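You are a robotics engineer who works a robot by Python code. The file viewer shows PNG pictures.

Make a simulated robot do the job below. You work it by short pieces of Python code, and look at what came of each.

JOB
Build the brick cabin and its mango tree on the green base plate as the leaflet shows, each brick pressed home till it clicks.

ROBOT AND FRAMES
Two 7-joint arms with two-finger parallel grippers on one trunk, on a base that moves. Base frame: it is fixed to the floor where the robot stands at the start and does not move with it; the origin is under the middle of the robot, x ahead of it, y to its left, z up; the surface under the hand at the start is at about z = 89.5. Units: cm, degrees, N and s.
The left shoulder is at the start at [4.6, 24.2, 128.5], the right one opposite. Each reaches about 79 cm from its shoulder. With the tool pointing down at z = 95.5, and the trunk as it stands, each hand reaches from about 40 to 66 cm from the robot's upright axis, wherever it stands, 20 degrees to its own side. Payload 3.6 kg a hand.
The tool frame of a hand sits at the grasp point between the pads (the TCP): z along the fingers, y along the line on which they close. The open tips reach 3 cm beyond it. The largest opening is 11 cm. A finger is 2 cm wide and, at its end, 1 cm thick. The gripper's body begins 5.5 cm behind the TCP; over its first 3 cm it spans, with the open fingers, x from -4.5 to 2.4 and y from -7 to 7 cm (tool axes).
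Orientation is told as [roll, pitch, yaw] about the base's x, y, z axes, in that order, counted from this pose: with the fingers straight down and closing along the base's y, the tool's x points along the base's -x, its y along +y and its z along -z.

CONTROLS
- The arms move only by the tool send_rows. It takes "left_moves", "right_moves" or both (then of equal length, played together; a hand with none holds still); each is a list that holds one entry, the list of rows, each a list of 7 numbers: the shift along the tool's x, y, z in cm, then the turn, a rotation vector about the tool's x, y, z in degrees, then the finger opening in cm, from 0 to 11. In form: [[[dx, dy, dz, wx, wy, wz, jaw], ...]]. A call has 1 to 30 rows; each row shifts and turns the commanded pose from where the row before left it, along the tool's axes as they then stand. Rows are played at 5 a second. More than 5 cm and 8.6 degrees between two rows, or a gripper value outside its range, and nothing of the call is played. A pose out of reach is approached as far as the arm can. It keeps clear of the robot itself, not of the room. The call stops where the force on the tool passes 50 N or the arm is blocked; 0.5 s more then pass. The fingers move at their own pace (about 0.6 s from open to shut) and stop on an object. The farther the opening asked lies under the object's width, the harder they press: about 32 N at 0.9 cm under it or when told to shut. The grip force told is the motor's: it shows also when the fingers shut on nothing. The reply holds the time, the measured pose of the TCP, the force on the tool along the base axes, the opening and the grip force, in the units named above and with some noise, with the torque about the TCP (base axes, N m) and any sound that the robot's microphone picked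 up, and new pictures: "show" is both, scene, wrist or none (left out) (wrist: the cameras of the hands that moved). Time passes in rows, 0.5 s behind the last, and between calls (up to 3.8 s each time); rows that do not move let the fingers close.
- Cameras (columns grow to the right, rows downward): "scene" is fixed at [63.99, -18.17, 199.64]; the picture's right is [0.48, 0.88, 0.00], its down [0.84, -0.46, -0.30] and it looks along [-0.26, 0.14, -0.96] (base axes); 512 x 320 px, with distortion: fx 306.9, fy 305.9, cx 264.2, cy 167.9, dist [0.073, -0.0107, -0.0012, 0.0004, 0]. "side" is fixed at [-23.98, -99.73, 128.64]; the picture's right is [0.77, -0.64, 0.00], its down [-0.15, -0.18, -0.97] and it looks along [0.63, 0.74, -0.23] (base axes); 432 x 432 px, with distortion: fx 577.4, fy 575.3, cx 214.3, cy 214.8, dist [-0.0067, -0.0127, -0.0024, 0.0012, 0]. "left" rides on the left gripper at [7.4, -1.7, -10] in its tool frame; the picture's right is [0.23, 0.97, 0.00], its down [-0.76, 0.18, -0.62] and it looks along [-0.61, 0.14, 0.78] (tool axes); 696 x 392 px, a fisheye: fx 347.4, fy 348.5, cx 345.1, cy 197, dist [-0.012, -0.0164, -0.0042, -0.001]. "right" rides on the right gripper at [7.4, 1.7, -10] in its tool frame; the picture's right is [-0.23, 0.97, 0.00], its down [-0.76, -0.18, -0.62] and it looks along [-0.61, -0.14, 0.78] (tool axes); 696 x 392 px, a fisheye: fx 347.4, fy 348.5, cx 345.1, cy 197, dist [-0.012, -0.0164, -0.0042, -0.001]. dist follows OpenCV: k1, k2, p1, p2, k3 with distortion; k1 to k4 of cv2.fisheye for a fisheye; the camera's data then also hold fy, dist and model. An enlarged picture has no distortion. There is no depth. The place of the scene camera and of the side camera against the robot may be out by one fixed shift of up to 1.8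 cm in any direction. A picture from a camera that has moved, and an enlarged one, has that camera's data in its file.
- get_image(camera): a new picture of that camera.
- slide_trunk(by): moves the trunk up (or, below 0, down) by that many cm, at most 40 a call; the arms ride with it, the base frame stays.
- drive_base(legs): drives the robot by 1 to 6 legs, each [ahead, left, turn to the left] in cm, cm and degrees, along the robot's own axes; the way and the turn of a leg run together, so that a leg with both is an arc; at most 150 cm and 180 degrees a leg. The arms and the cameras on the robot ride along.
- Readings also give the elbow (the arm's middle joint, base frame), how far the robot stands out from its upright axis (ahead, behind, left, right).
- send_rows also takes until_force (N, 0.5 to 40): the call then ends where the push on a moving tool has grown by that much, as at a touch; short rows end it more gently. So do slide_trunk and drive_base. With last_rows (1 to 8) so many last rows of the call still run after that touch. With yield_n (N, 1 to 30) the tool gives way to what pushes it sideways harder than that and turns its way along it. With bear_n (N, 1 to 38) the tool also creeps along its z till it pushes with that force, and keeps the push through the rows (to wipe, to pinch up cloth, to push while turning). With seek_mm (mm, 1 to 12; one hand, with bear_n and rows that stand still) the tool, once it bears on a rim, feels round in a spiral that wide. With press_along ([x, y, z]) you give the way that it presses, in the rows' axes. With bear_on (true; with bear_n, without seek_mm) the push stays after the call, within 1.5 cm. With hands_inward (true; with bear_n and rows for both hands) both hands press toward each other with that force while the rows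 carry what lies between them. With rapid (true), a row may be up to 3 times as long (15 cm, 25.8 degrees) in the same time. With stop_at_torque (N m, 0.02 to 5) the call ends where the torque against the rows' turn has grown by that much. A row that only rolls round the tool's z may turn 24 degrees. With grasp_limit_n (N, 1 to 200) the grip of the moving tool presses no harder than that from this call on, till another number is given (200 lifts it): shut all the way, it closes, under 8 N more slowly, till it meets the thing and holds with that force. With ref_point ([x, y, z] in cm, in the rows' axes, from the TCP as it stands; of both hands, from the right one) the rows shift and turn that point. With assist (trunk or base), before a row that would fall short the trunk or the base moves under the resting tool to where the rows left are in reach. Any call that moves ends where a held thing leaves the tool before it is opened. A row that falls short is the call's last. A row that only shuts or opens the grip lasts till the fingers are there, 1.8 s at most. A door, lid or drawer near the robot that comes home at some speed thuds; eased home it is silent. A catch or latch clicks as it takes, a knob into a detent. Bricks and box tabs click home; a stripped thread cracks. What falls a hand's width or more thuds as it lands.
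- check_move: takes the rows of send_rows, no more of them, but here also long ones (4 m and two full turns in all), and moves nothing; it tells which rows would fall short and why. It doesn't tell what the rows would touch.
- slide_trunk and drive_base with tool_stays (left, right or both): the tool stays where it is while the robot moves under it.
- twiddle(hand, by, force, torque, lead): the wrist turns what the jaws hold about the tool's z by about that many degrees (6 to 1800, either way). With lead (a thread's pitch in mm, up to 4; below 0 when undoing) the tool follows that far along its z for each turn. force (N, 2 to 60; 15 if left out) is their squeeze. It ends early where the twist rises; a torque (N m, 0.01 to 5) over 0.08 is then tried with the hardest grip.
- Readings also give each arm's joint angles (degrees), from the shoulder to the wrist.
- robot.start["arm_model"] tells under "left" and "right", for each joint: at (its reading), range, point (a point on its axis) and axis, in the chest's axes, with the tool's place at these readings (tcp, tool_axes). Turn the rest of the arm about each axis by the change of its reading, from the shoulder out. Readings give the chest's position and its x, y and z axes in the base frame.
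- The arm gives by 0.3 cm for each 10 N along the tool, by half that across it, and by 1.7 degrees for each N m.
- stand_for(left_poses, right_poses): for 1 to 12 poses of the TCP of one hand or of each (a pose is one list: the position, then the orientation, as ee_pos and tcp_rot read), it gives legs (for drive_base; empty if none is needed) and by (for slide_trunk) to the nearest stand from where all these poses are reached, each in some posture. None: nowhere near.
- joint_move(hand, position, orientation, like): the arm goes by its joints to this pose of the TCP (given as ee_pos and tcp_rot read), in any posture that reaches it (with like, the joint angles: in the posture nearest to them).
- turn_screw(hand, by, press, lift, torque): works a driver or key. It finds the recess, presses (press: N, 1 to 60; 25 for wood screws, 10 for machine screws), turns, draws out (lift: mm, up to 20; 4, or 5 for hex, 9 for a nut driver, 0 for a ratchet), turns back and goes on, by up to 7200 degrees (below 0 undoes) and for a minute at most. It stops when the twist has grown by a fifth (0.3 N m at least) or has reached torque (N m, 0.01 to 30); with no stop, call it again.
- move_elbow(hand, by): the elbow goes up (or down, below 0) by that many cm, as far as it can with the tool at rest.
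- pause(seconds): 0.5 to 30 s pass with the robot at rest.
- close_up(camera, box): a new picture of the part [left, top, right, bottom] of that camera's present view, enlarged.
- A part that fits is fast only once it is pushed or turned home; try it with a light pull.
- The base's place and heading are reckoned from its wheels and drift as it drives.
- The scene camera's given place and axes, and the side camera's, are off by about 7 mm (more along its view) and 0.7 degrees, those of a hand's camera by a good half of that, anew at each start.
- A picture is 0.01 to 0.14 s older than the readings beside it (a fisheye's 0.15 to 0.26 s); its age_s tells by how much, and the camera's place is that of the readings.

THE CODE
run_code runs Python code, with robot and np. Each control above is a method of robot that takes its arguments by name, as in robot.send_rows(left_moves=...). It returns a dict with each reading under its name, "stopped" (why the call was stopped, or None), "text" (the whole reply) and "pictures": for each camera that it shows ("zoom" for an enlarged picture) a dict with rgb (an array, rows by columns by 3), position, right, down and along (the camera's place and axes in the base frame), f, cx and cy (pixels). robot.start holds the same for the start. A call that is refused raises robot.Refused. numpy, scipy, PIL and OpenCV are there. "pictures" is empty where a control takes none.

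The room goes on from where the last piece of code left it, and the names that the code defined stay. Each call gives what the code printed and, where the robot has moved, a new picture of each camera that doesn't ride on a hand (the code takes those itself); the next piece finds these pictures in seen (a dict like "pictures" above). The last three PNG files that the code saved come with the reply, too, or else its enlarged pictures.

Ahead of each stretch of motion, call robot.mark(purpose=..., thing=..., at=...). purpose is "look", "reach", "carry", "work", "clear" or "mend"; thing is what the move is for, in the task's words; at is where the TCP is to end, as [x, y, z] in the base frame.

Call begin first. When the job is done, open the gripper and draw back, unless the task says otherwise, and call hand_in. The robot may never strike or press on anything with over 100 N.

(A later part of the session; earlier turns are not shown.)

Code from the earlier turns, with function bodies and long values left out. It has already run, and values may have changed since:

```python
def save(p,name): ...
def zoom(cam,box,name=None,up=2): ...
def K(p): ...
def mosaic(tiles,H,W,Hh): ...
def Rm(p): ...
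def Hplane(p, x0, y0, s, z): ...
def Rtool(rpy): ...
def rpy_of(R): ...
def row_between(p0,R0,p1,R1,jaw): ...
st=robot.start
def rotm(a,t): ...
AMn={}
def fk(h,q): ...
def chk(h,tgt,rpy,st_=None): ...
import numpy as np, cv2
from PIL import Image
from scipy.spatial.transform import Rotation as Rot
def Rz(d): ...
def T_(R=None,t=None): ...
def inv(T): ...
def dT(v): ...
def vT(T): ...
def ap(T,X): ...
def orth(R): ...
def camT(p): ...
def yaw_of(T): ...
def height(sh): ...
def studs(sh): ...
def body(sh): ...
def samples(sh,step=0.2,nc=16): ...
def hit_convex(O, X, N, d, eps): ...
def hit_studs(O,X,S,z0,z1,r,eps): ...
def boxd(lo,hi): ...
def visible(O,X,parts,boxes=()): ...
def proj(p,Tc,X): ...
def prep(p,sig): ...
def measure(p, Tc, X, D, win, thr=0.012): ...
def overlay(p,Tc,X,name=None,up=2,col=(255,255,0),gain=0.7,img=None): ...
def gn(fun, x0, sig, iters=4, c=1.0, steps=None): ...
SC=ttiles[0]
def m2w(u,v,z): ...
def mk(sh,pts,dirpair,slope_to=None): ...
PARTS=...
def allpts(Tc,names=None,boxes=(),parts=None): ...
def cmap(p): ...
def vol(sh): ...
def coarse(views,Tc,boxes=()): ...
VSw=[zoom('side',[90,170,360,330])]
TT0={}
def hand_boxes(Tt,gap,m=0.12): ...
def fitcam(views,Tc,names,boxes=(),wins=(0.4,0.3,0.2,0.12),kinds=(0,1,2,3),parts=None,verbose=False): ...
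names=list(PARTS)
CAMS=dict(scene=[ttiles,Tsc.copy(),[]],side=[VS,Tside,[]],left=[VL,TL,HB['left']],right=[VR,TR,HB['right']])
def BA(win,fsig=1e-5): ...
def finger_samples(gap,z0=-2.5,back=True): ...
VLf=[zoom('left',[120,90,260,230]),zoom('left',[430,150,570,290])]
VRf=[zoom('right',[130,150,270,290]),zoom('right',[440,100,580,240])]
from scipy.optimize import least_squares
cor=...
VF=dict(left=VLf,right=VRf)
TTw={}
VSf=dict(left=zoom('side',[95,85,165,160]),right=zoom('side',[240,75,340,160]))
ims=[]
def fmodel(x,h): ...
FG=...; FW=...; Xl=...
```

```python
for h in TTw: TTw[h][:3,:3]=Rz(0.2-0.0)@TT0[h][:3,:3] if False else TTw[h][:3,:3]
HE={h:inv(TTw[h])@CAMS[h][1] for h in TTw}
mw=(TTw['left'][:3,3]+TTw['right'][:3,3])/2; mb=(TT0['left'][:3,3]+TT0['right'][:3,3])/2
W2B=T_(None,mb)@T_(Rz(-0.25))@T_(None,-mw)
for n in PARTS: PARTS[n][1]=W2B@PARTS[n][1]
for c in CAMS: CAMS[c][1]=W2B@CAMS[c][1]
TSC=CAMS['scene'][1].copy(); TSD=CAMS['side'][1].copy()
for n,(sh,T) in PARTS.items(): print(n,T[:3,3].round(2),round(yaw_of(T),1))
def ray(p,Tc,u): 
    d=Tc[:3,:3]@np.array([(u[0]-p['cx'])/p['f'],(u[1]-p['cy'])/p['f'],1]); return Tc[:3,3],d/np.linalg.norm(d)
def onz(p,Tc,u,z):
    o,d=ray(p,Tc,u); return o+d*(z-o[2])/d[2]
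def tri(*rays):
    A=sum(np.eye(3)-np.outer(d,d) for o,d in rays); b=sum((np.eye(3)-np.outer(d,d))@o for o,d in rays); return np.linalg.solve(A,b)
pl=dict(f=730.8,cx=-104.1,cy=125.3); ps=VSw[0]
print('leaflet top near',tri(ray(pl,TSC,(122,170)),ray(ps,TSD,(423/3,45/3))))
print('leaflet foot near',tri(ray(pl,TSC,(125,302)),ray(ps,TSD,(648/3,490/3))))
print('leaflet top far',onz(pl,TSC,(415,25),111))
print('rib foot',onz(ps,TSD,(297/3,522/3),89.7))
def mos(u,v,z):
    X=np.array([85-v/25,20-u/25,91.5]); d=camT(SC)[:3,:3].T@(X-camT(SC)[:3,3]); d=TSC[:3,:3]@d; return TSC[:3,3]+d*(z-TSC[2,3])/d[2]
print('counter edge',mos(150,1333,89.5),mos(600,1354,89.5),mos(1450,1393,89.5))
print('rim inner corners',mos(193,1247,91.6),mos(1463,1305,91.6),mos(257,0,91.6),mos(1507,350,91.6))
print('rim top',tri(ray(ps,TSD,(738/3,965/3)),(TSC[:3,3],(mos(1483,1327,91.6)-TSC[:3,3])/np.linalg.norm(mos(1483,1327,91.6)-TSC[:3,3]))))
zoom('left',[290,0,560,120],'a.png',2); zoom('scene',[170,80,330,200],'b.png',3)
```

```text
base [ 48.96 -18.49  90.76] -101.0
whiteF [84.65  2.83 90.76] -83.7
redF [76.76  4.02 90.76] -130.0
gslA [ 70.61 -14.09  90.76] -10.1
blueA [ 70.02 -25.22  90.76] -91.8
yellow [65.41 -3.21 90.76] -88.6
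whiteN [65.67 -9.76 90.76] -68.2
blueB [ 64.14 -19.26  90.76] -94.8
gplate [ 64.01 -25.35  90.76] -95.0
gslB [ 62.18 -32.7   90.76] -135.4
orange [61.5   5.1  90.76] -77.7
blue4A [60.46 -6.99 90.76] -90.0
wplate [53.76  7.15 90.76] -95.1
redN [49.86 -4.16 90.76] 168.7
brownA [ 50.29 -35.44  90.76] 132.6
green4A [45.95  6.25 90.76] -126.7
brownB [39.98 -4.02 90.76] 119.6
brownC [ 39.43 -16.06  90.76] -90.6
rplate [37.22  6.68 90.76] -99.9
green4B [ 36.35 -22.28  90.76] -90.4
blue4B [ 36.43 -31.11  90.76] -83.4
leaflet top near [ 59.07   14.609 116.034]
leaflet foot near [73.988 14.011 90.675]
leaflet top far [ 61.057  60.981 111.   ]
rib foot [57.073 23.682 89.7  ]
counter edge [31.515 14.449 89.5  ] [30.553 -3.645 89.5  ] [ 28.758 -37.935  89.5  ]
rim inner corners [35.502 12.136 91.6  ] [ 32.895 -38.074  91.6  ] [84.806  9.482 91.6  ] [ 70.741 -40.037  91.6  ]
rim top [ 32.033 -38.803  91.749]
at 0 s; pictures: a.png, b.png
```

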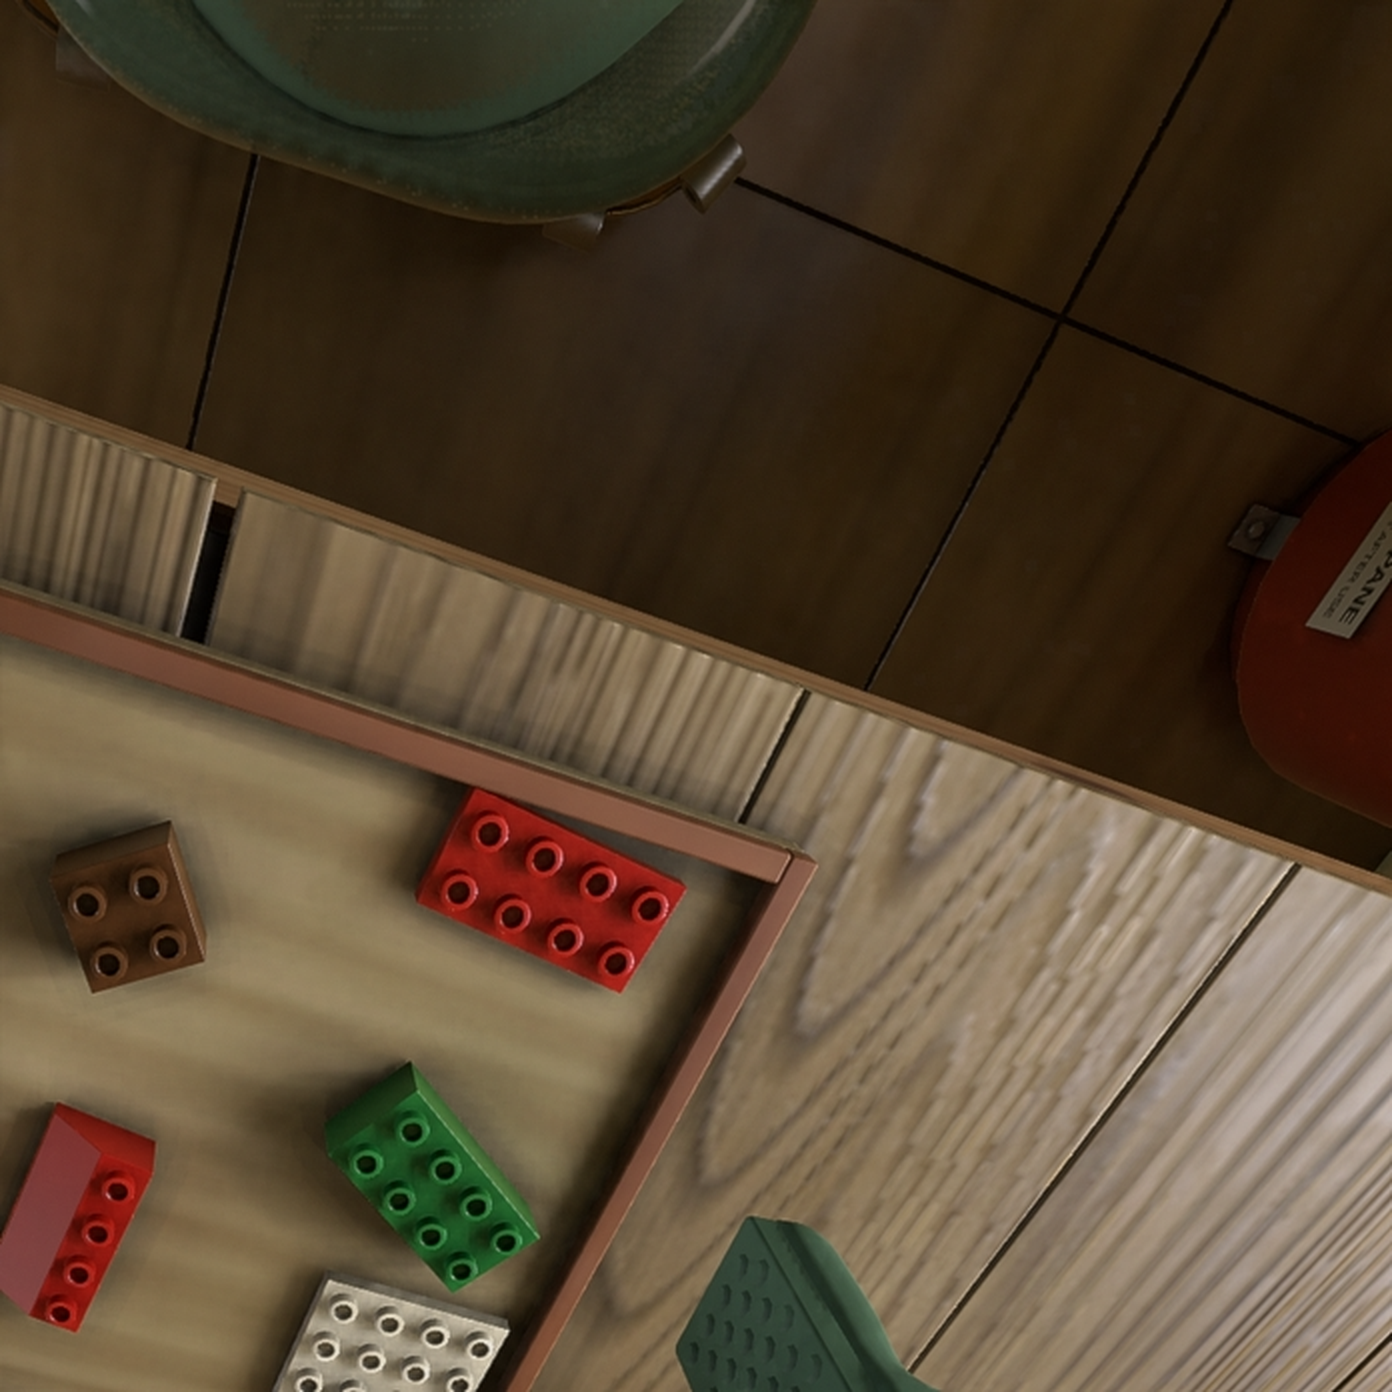

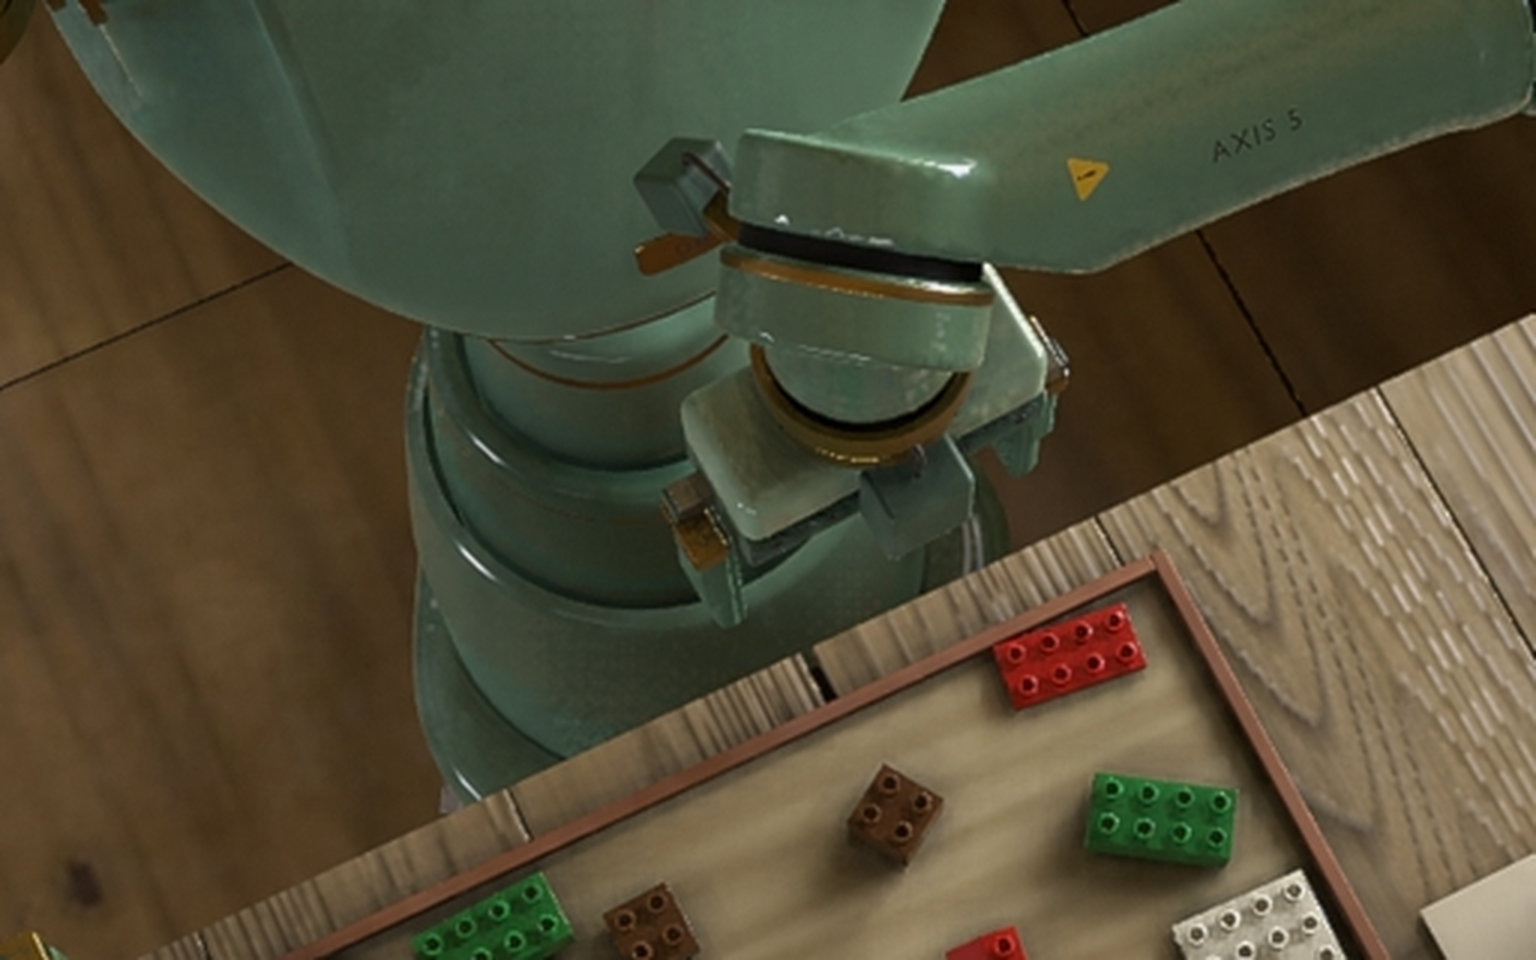

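```python
pa=zoom('left',[290,0,560,120]); TLc=CAMS['left'][1]
for z in (3,8,14):
    print(z,[onz(pa,TLc,np.array(u)/2,z)[:2].round(1) for u in ((60,75),(300,175),(520,222),(600,245),(705,210),(745,160),(810,10))])
print('gas foot',onz(pa,TLc,(1230/2,545/2),0),'gas body',[onz(pa,TLc,(1238/2,650/2),z).round(1) for z in (5,20,35)])
def sc_ray(u,z):
    p=robot.start['pictures']['scene']; Km=np.array([[p['f'],0,p['cx']],[0,p['fy'],p['cy']],[0,0,1]])
    n=cv2.undistortPoints(np.array([[u]],float),Km,np.array(p['dist']))[0,0]; d=TSC[:3,:3]@[n[0],n[1],1]; return TSC[:3,3]+d*(z-TSC[2,3])/d[2]
print('side counter edge',[sc_ray(np.array(u)/3,89.5).round(1) for u in ((1190,290),(1140,205),(1045,20))])
print('bench',[sc_ray(np.array(u)/3,z).round(1) for u in ((120,70),(330,0)) for z in (45,75,89)])
print('counter right end',[sc_ray(np.array(u)/3,89.5).round(1) for u in ((295,705),(380,955))])
# back panel bottom edge from the side camera
psb=zoom('side',[0,216,216,432])
for u in ((160,712),(290,860)): print('panel bottom',[onz(psb,TSD,np.array(u)/2,z).round(1) for z in (0,8,15)])
print('panel corner',[onz(psb,TSD,np.array((125,738))/2,z).round(1) for z in (0,8)])
zoom('left',[500,0,696,250],'a.png',2); zoom('scene',[300,0,512,130],'b.png',3)
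```

```text
3 [array([ 18.3, -18.3]), array([19.4, -1.5]), array([18.2, 14.1]), array([18., 20.]), array([14.6, 26.4]), array([11.5, 27.9]), array([ 3.8, 28.7])]
8 [array([ 18.7, -17.7]), array([19.7, -1.6]), array([18.6, 13.3]), array([18.4, 19. ]), array([15.1, 25.2]), array([12.2, 26.6]), array([ 4.8, 27.4])]
14 [array([ 19.1, -17.1]), array([20.1, -1.8]), array([19. , 12.5]), array([18.9, 17.9]), array([15.7, 23.7]), array([12.9, 25.1]), array([ 5.9, 25.8])]
gas foot [23.308 77.522  0.   ] gas body [array([29.7, 79.9,  5. ]), array([29.4, 69.5, 20. ]), array([29.1, 59.2, 35. ])]
side counter edge [array([34.1, 57.7, 89.5]), array([20.4, 59.4, 89.5]), array([-11.2,  64.7,  89.5])]
bench [array([-116.9,  -66.5,   45. ]), array([-81.8, -56.9,  75. ]), array([-65.4, -52.4,  89. ]), array([-114.5,  -25.3,   45. ]), array([-79.9, -23.7,  75. ]), array([-63.7, -23. ,  89. ])]
counter right end [array([ 27.9, -63.1,  89.5]), array([ 57. , -64.1,  89.5])]
panel bottom [array([ 56.8, 109.6,   0. ]), array([51.8, 96.5,  8. ]), array([47.3, 85.1, 15. ])]
panel bottom [array([55.6, 77.7,  0. ]), array([50.6, 66.6,  8. ]), array([46.2, 56.9, 15. ])]
panel corner [array([ 52.1, 107.2,   0. ]), array([47.3, 94.3,  8. ])]
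at 0 s; pictures: a.png, b.png
```

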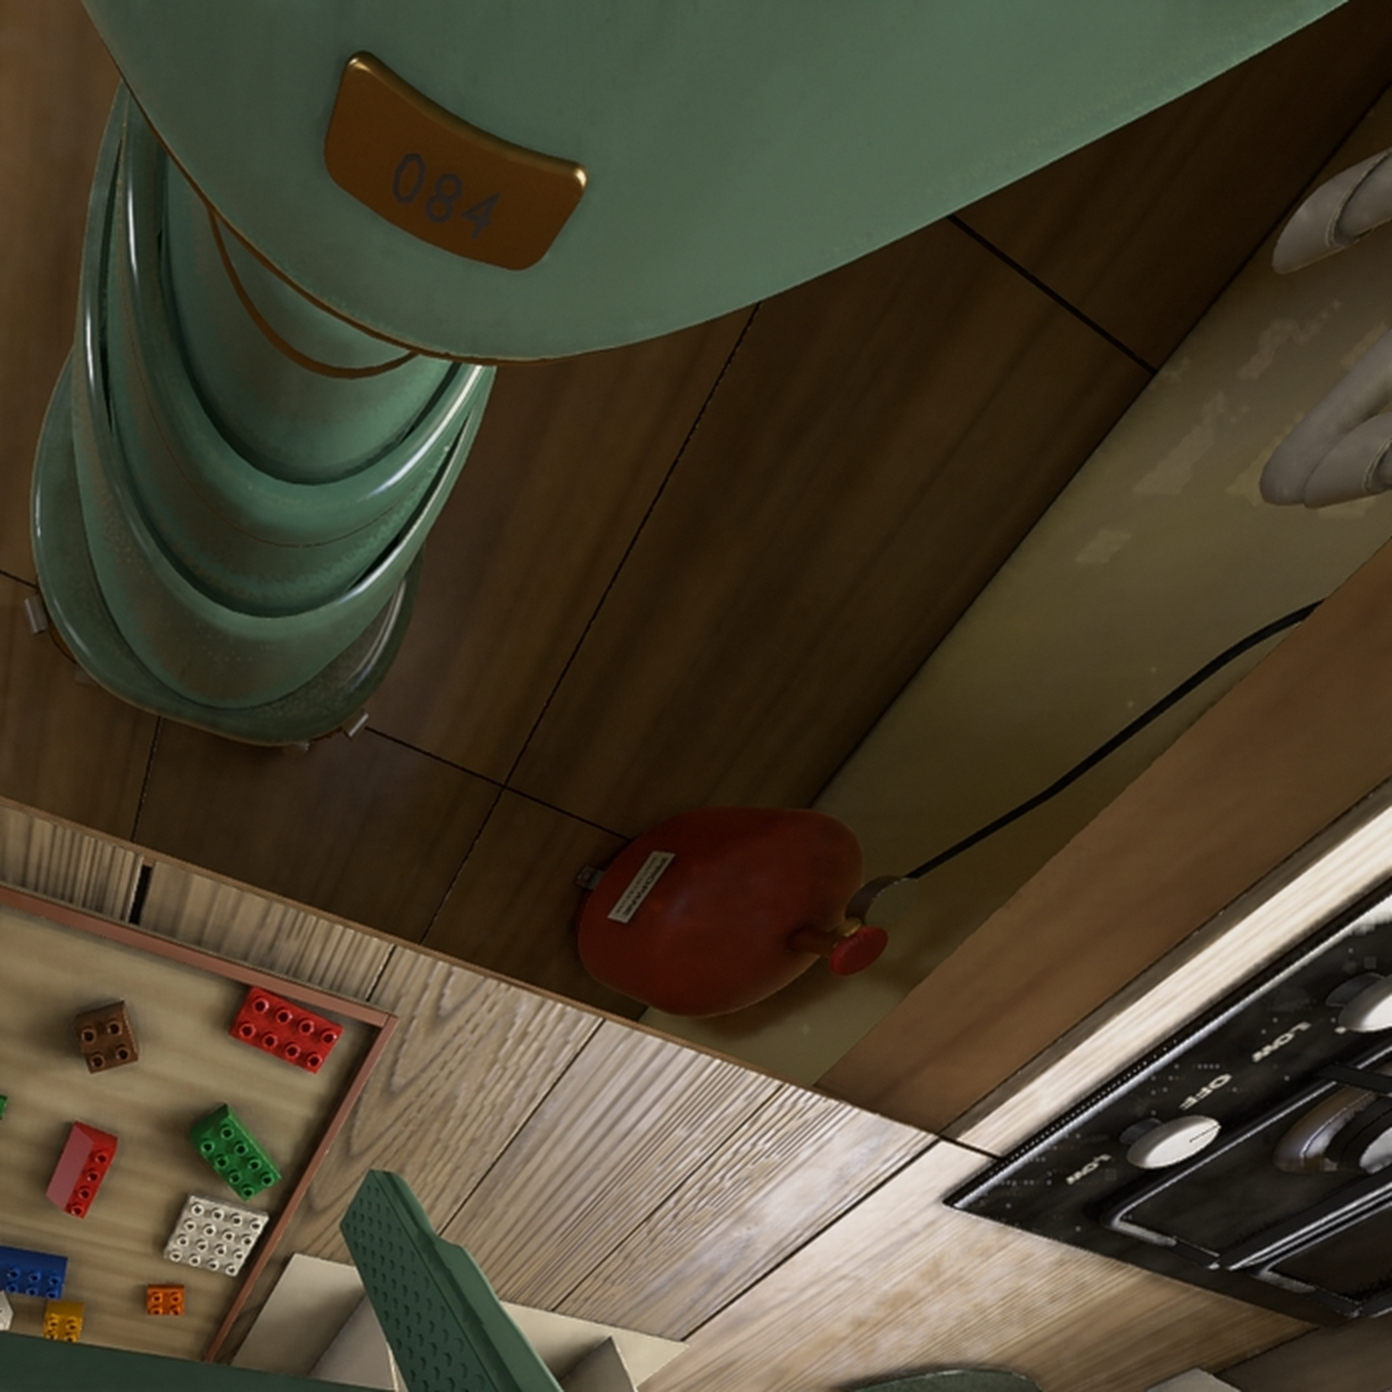

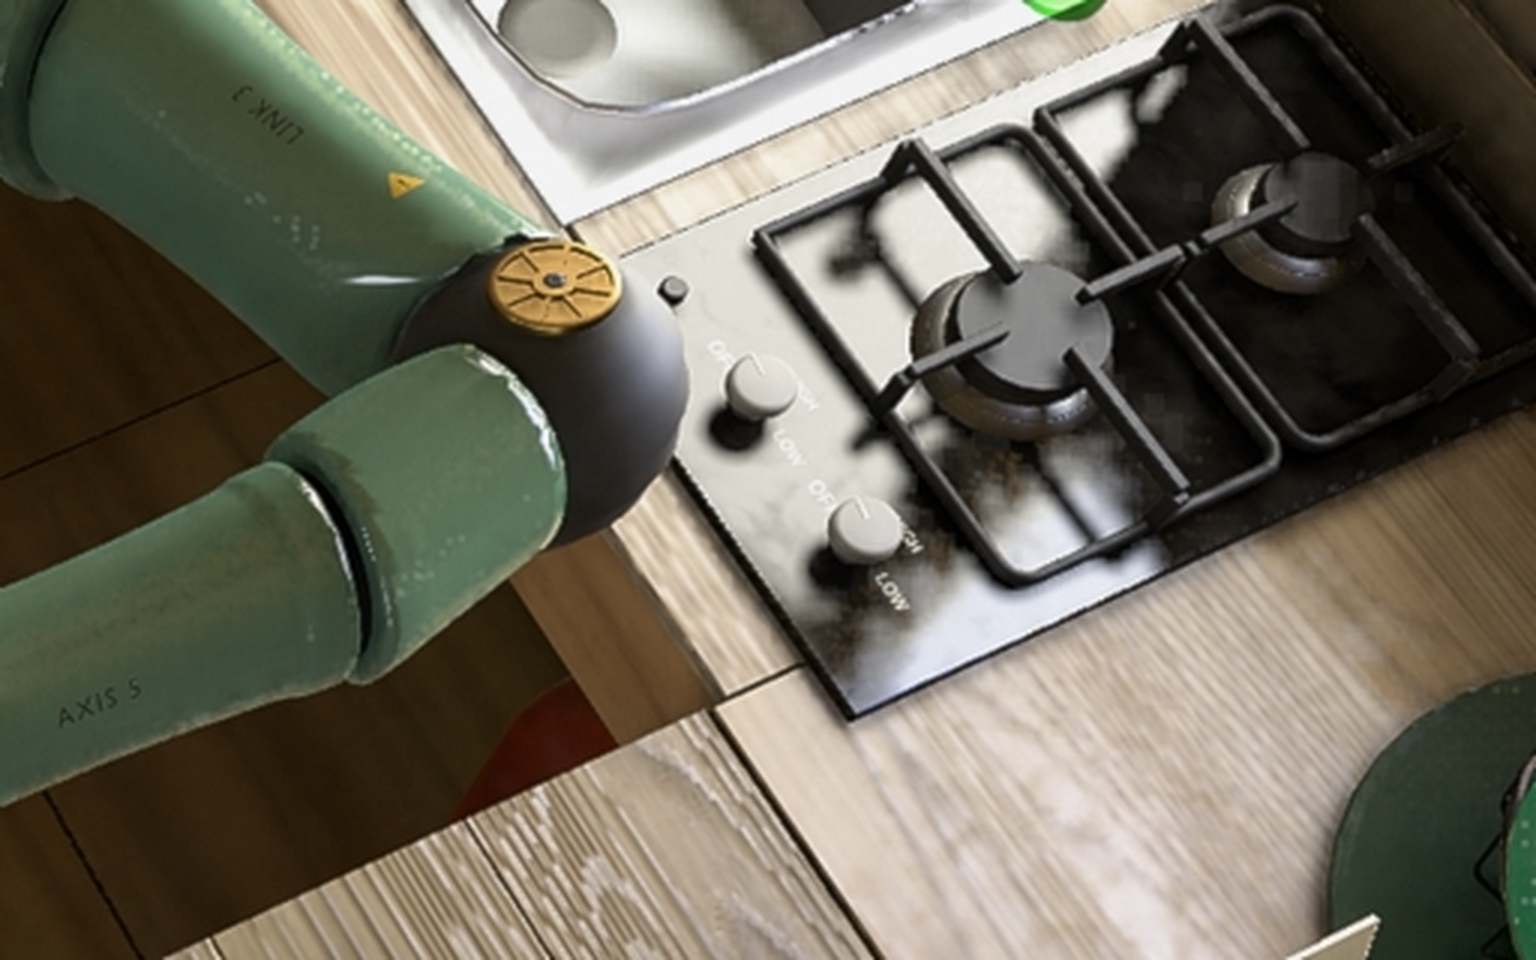

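```python
def side_ray(u):
    p=robot.start['pictures']['side']; Km=np.array([[p['f'],0,p['cx']],[0,p['fy'],p['cy']],[0,0,1]])
    n=cv2.undistortPoints(np.array([[u]],float),Km,np.array(p['dist']))[0,0]; d=TSD[:3,:3]@[n[0],n[1],1]; return TSD[:3,3],d/np.linalg.norm(d)
for u in ((36,150),(39,180),(43,216),(44,250),(41,275),(31,295),(15,313),(0,320),(13,365),(20,398),(37,420)):
    o,d=side_ray(u); t=-(o[:2]@d[:2])/(d[:2]@d[:2]); P=o+t*d; print(u,P.round(1),np.linalg.norm(P[:2]).round(1))
def wrap(a): return (a+180)%360-180
def ang_about(a,u,v):
    u=u-a*(a@u); v=v-a*(a@v); return np.degrees(np.arctan2(a@np.cross(u,v),u@v))
def pk2(a1,a2,p,q):
    c=a1@a2; al=(c*(a2@p)-a1@q)/(c*c-1); be=(c*(a1@q)-a2@p)/(c*c-1); cr=np.cross(a1,a2)
    g2=(p@p-al*al-be*be-2*al*be*c)/(cr@cr)
    if g2<0: return []
    return [(ang_about(a1,z,q),ang_about(a2,p,z)) for z in (al*a1+be*a2+s*np.sqrt(g2)*cr for s in (1,-1))]
def three(a,R):
    out=[]
    for t1,t2 in pk2(a[0],a[1],a[2],R@a[2]):
        Rr=(rotm(a[0],np.radians(t1))@rotm(a[1],np.radians(t2))).T@R; v=np.cross(a[2],[.3,.5,.8]); out.append((t1,t2,ang_about(a[2],v,Rr@v)))
    return out
def ik_all(h,p,R,nsw=72):
    m=AMn[h]; S=m['pt'][1]; W0=m['pt'][5]; E0=m['pt'][3]; Rd=R@m['R'].T; Wt=p+Rd@(W0-m['tcp']); d=np.linalg.norm(Wt-S)
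    es=np.linspace(11,144,267); 
    if 'dd' not in m: m['dd']=np.array([np.linalg.norm(rotm(m['ax'][3],np.radians(e-m['at'][3]))@(W0-E0)+E0-S) for e in es])
    if d>m['dd'][0] or d<m['dd'][-1]: return []
    e=np.interp(-d,-m['dd'],es); R4=rotm(m['ax'][3],np.radians(e-m['at'][3])); w=R4@(W0-E0)+E0-S; w/=np.linalg.norm(w); v=(Wt-S)/d
    ax=np.cross(w,v); Rb=rotm(ax/np.linalg.norm(ax),np.arccos(np.clip(w@v,-1,1))); out=[]
    for sw in np.arange(nsw)*2*np.pi/nsw:
        Rs=rotm(v,sw)@Rb
        for a in three(m['ax'][:3],Rs):
            qa=wrap(m['at'][:3]+a)
            if ((qa<m['rng'][:3,0])|(qa>m['rng'][:3,1])).any(): continue
            for b in three(m['ax'][4:],(Rs@R4).T@Rd):
                q=np.r_[qa,e,wrap(m['at'][4:]+b)]
                if ((q>=m['rng'][:,0])&(q<=m['rng'][:,1])).all(): out.append((q,Rs@(E0-S)+S))
    return out
def chest_guess(x0,y0,th,by):
    phi=np.interp(by,[-35,-30,-25,-20,-10,0,10],[26.9,22.3,18.3,14.4,8.6,4.2,1]); Rc=Rz(th)@Rot.from_euler('y',phi,degrees=True).as_matrix()
    return T_(Rc,np.array([x0,y0,0])+Rz(th)@[36.6*np.sin(np.radians(phi)),0,128.68+by])
TB=PARTS['base'][1]
def slot(i,j,z): return ap(TB,np.array([(i-5)*1.6,(j-3)*1.6,z]))
print(slot(0,0,0),slot(10,6,0))
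JOBS=[('whiteN',21.8,(3,2,.64),-11),('blueB',85,(1,2,.64),79),('blue4A',0,(2,4,.64),-11),('whiteF',6,(3,2,2.56),-11),('blueA',-2,(3,4,2.56),-11),('blue4B',6.6,(1,3,2.56),79),('wplate',85,(2,3,4.48),79),('redN',79,(3,3,5.12),79),('redF',-40,(1,3,5.12),79),('rplate',-10,(2,3,7.04),79),('brownB',29.6,(8,3,.64),-11),('brownC',0,(8,3,2.56),-11),('brownA',42.6,(8,3,4.48),79),('gplate',85,(8,3,6.4),79),('green4A',-37,(8,4,7.04),-11),('green4B',0,(8,2,7.04),-11),('gslA',80,(7,3,8.96),79),('gslB',134.6,(9,3,8.96),79),('orange',12.3,(8,3,10.88),-11)]
def evalp(Tc,P,yaw):
    Ti=inv(Tc); sol=ik_all('right',ap(Ti,P),Ti[:3,:3]@Rtool([0,0,yaw]),36); best=None
    for q,E in sol:
        if q[5]>0: continue
        mg=np.minimum(q-AMn['right']['rng'][:,0],AMn['right']['rng'][:,1]-q).min(); Ew=ap(Tc,E)
        if Ew[2]<104 or E[1]>-22: continue
        if best is None or mg>best[0]: best=(mg,q,Ew)
    return best
for stand in ((9,15.5,22),):
  for by in (-15,0,6):
    Tc=chest_guess(*stand,by); print('trunk',by,'shoulder',ap(Tc,AMn['right']['pt'][1]).round(1))
    for n,y1,s,y2 in JOBS:
        a=evalp(Tc,PARTS[n][1][:3,3]+[0,0,3.4],y1); b=evalp(Tc,slot(*s)+[0,0,3.6],y2)
        print('  %-8s'%n,*['%3.0f %s'%(v[0],v[1].round(0).astype(int)) if v else ' -- ' for v in (a,b)])
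```

```text
(36, 150) [ 14.6  -6.1 115.5] 15.9
(39, 180) [ 14.8  -6.2 110.4] 16.0
(43, 216) [ 14.9  -6.3 104.1] 16.2
(44, 250) [14.7 -6.2 98. ] 16.0
(41, 275) [14.  -5.8 93.4] 15.2
(31, 295) [12.3 -4.8 89.8] 13.2
(15, 313) [ 9.7 -3.4 86.6] 10.3
(0, 320) [ 7.3 -2.4 85.6] 7.7
(13, 365) [ 8.7 -3.  76.6] 9.1
(20, 398) [ 9.3 -3.2 69.8] 9.8
(37, 420) [11.6 -4.4 64.8] 12.5
[45.779 -9.723 90.761] [ 52.136 -27.266  90.761]
trunk -15 shoulder [ 26.6  -3.4 113.3]
  whiteN    35 [  50   78  -32  109  127 -124   69]   0 [ -52   62   74  144  136 -131  107]
  blueB     38 [  57   97  -50  106  125 -102  -21]  -- 
  blue4A    22 [  38   79  -21  122  128 -125  102]   6 [ -47   68   67  138  134 -129  108]
  whiteF    38 [  96   34  -73   40  116 -116   59]   1 [ -52   63   78  143  143 -135  111]
  blueA     40 [  25   81   -3   84  123 -124   61]   7 [ -50   67   75  137  141 -134  108]
  blue4B    11 [  90   30   91  133  -43 -124 -104]   2 [ -46   71   70  142  141 -133   27]
  wplate    11 [  86   62  -73  133  128 -120   48]   4 [ -49   69   78  140  149 -138   27]
  redN      --    5 [ -51   67   83  139  151 -141   26]
  redF      42 [  90   49  -72   77  122 -121  129]   3 [ -47   73   76  141  150 -138   31]
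  rplate    --    5 [ -50   71   85  139  158 -144   33]
  brownB    --   11 [ 124  128  -99  133  135 -134   88]
  brownC    --   11 [ 124  127  -95  133  142 -139   93]
  brownA    35 [  90   24   87  109  -37 -127 -108]  11 [ 124  125  -91  133  150 -145    8]
  gplate    39 [ 120  100 -106   99  125 -114  -26]  12 [  91    7   71  132  -37 -146 -137]
  green4A   --   15 [  92    7   70  129  -36 -147  -42]
  green4B   --   10 [  93    7   70  134  -42 -144  -52]
  gslA      40 [  60   76  -40   94  124 -124   -2]  12 [  95    4   67  132  -43 -146 -136]
  gslB      40 [ 115  105 -100   92  124 -115  -88]  15 [  96   10   68  129  -43 -144 -140]
  orange    26 [  84   63  -69  118  127 -122  105]  15 [  99    7   65  129  -47 -144  -48]
trunk 0 shoulder [ 22.3  -5.2 128.6]
  whiteN    53 [  33   61  -34   91   99 -108   52]  15 [ -38   62   24  129   95 -106   90]
  blueB     54 [  12   65  -10   90   99 -107  -25]  14 [ -27   65   13  130   94 -107    8]
  blue4A    39 [  26   63  -32  105   98 -108   84]  21 [ -25   65   14  123   97 -107   91]
  whiteF    --   13 [ -39   62   29  131   99 -109   93]
  blueA     61 [ 37  67 -36  64 103 -98  42]  20 [ -31   64   24  124  101 -110   90]
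  blue4B    20 [ -40   18   63  124   99 -136   33]  15 [ -25   67   14  129  100 -110    8]
  wplate    29 [  49   52  -65  115   97 -110   29]  14 [ -32   66   25  130  104 -113    7]
  redN      16 [  10   67  -28  128   93 -108   23]  14 [ -37   65   32  130  106 -114    5]
  redF      45 [  66   32  -59   47   94 -103  104]  13 [ -26   68   20  131  106 -114   11]
  rplate     1 [  48   53  -84  143   86 -113  157]  12 [ -33   67   31  132  110 -117   10]
  brownB    --   23 [ -39   48   40  121   98 -118   73]
  brownC     3 [ -60   51   35  141   84 -100   76]  21 [ -39   48   43  123  103 -122   77]
  brownA    40 [  68   17  103   97  -30 -108 -104]  20 [ -39   49   46  124  108 -126  -10]
  gplate    61 [  5  71  -7  83 102 -98 -37]  18 [ 130  124 -128  126  110 -117  -11]
  green4A    8 [ 61  58 -87 131  91 -99 164]  21 [ -36   52   48  123  115 -133   85]
  green4B    6 [ -60   31   46  138   88 -108   55]  15 [ 127  126 -125  129  111 -119   81]
  gslA      62 [ 49  62 -51  74 102 -98 -22]  16 [ -50   58   55  128  116 -123   -4]
  gslB      58 [  -7   65   15   76   99 -106  -98]  18 [ 128  125 -120  126  116 -123  -10]
  orange    45 [  51   50  -59   99   99 -109   86]  16 [ 129  123 -119  128  122 -127   86]
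trunk 6 shoulder [ 21.2  -5.6 134.6]
  whiteN    63 [  30   53  -35   81   89 -100   43]  24 [-30  59   9 120  84 -99  85]
  blueB     65 [ 28  68 -44  79  97 -84 -34]  23 [ -20   61   -2  121   84 -100    1]
  blue4A    49 [  22   56  -34   95   88 -101   76]  30 [ -18   60    0  114   86 -100   85]
  whiteF    --   21 [ -31   60   12  123   87 -102   87]
  blueA     48 [ 34  55 -26  50  89 -95  33]  28 [ -23   61    8  116   90 -103   84]
  blue4B    28 [ -33   13   57  116   83 -128   20]  24 [ -18   62   -1  120   88 -103    2]
  wplate    39 [  39   47  -61  105   86 -104   20]  22 [ -24   63    9  122   92 -105    1]
  redN      26 [   8   60  -33  118   83 -101   15]  22 [ -29   62   15  122   93 -106   -2]
  redF      --   21 [ -19   64    4  123   93 -106    5]
  rplate    11 [  33   51  -77  133   75 -107  145]  19 [ -26   64   13  125   97 -109    4]
  brownB     9 [  -8   63  -32  135   72 -100   76]  31 [ -35   46   28  113   86 -108   66]
  brownC    13 [-52  52  19 131  73 -92  72]  29 [ -36   47   31  115   90 -111   69]
  brownA    47 [  51   98 -100   89  111  -45  -23]  27 [ -36   47   34  117   94 -115  -19]
  gplate    69 [ 12  64 -18  73  95 -91 -44]  25 [ -37   48   37  119   98 -119  -16]
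  green4A   23 [   4   27  -23  121   80 -140  147]  27 [ -34   50   36  117  100 -121   75]
  green4B   15 [ -51   26   36  129   77 -106   48]  21 [ -40   47   39  123   99 -120   76]
  gslA      60 [ 38  50 -36  62  89 -98 -30]  21 [ -45   57   40  123  102 -112  -11]
  gslB      64 [   2   60    4   66   90  -97 -106]  24 [ -39   48   43  120  104 -125  -15]
  orange    55 [  42   44  -56   89   89 -103   78]  21 [ -38   50   44  123  109 -129   82]
at 0 s; pictures: none, as the robot has not moved
```

```python
DHE={h:inv(camT(VF[h][0]))@TT0[h]@HE[h] for h in HE}   # given camera -> true camera (uses the start reading)
LOG=[]
def rec(r,tag=''):
    global S
    S=r; LOG.append((tag,{k:v for k,v in r.items() if k!='pictures'})); return r
robot.mark(purpose='reach',thing='white 2x2 brick',at=[60.2,-5.1,121.1])
v=Rz(-11)@[9,17,0]/0.994
r=rec(robot.drive_base(legs=[[float(v[0]),float(v[1]),22.0]],until_force=15),'drive'); print(r['text'])
```

```text
clock: 4.6
left_ee_pos: [42.43, 28.3, 116.93]
left_tcp_rot: [0.1, 0.0, 22.4]
left_force: [-0.2, 0.4, 0.2]
left_moment: [0.02, 0.01, -0.01]
left_finger_gap: 11.01
left_grip_force: 0.1
left_joint angles: [109.1, 9.6, -91.0, 105.9, 138.1, -105.9, 129.4]
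left_elbow: [31.64, 54.9, 136.19]
right_ee_pos: [60.7, -4.72, 121.11]
right_tcp_rot: [-0.1, 0.0, 22.3]
right_force: [-0.8, 0.7, -0.1]
right_moment: [0.0, 0.0, -0.01]
right_finger_gap: 11.02
right_grip_force: 0.1
right_joint angles: [93.1, 73.6, -66.8, 108.9, 154.6, -144.4, 93.9]
right_elbow: [44.61, -26.2, 129.64]
trunk travel left (down, up): [-40.0, 36.3]
robot x, y, heading: [9.67, 17.48, 22.5]
stands out: [44.3, 29.8, 31.7, 60.3]
chest position: [11.94, 18.17, 128.59]
chest axes: [[0.9222, 0.3798, -0.0732], [-0.3808, 0.9247, 0.0005], [0.0679, 0.0274, 0.9973]]
at 5 s; pictures: scene, side
```

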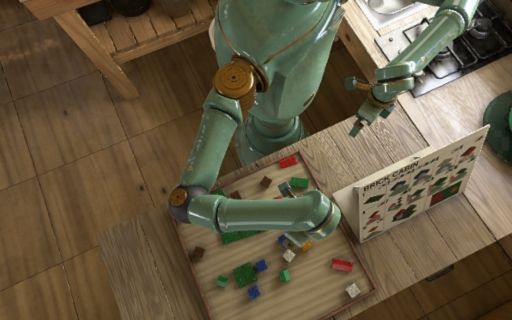

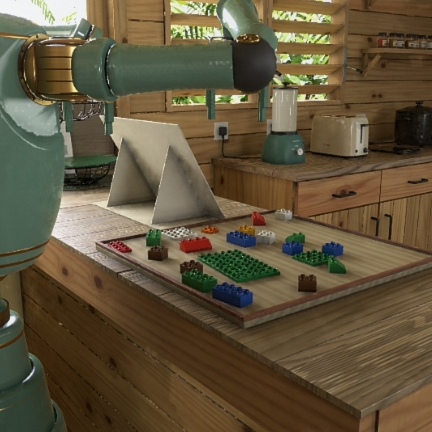

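```python
def fish(Tc,X):
    x=(np.atleast_2d(X)-Tc[:3,3])@Tc[:3,:3]; r=np.hypot(x[:,0],x[:,1]); th=np.arctan2(r,x[:,2])
    td=th*(1-0.012*th**2-0.0164*th**4-0.0042*th**6-0.001*th**8)
    return np.c_[347.4*td*x[:,0]/r+345.1,348.5*td*x[:,1]/r+197]
def box_at(u,size,W=696,Hh=392):
    s=min(size,Hh); x0=int(np.clip(u[0]-s/2,0,W-s)); y0=int(np.clip(u[1]-s/2,0,Hh-s)); return [x0,y0,x0+int(s),y0+int(s)]
O2W=np.eye(4); HELD=None; CAL=[]
def on_table(): return {n:v for n,v in PARTS.items() if n!=HELD}
r=robot.get_image(camera='right'); pf=r['pictures']['right']; Image.fromarray(pf['rgb']).resize((1392,784),Image.LANCZOS).save('a.png')
Tg=camT(pf); Tc=O2W@Tg@DHE['right']
Vw=[zoom('right',[150,0,560,300])]
bx=hand_boxes(Tc@inv(HE['right']),11)
Tc=fitcam(Vw,Tc,names,bx,(0.8,0.8,0.6,0.4,0.3),kinds=(0,3),verbose=True)
V=[zoom('right',b) for b in ([150,30,290,170],[260,0,400,140],[280,110,420,250],[390,0,530,140],[200,150,340,290],[400,150,540,290])]
Tc=fitcam(V,Tc,names,hand_boxes(Tc@inv(HE['right']),11),(0.2,0.12,0.08),verbose=True)
overlay(Vw[0],Tc,allpts(Tc,boxes=hand_boxes(Tc@inv(HE['right']),11)),'b.png')
Tt=Tc@inv(HE['right']); print(Tt[:3,3],rpy_of(Tt[:3,:3]))
Tt_g=Tg@DHE['right']@inv(HE['right']); print('from given cam',Tt_g[:3,3],rpy_of(Tt_g[:3,:3]))
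def tool_fk(r,h='right'):
    p,R,_,_=fk(h,r[h+'_joint angles']); Rc=orth(np.array(r['chest axes']).T); return T_(orth(Rc@R),Rc@p+np.array(r['chest position']))
Tf=tool_fk(S); print('fk',Tf[:3,3],rpy_of(Tf[:3,:3]))
```

```text
0.8 [-0.11  -0.084  0.059 -0.171 -0.149 -0.416] 1876 0.04414958764393265
0.8 [-0.009  0.002  0.003 -0.061 -0.081 -0.028] 1864 0.03840203762457856
0.6 [ 0.001 -0.    -0.03   0.062 -0.039  0.003] 1862 0.036093322055996795
0.4 [-0.002 -0.002 -0.021  0.065 -0.035  0.001] 1862 0.03303745240488526
0.3 [-0.002 -0.001 -0.004  0.026 -0.003 -0.003] 1861 0.03228221550671465
0.2 [-0.008 -0.05   0.006  0.184  0.171  0.016] 3863 0.010815037062623463
0.12 [ 0.    -0.005  0.005  0.018  0.02   0.001] 3867 0.009352024537922804
0.08 [ 0.    -0.001  0.     0.007  0.004  0.   ] 3848 0.009039394450154845
[ 60.443  -4.921 121.229] [-0.045  0.065 21.894]
from given cam [ 60.581  -4.679 121.19 ] [-0.123  0.216 22.32 ]
fk [ 60.816  -4.629 121.062] [ 0.053  0.088 22.387]
at 5 s; pictures: a.png, b.png
```

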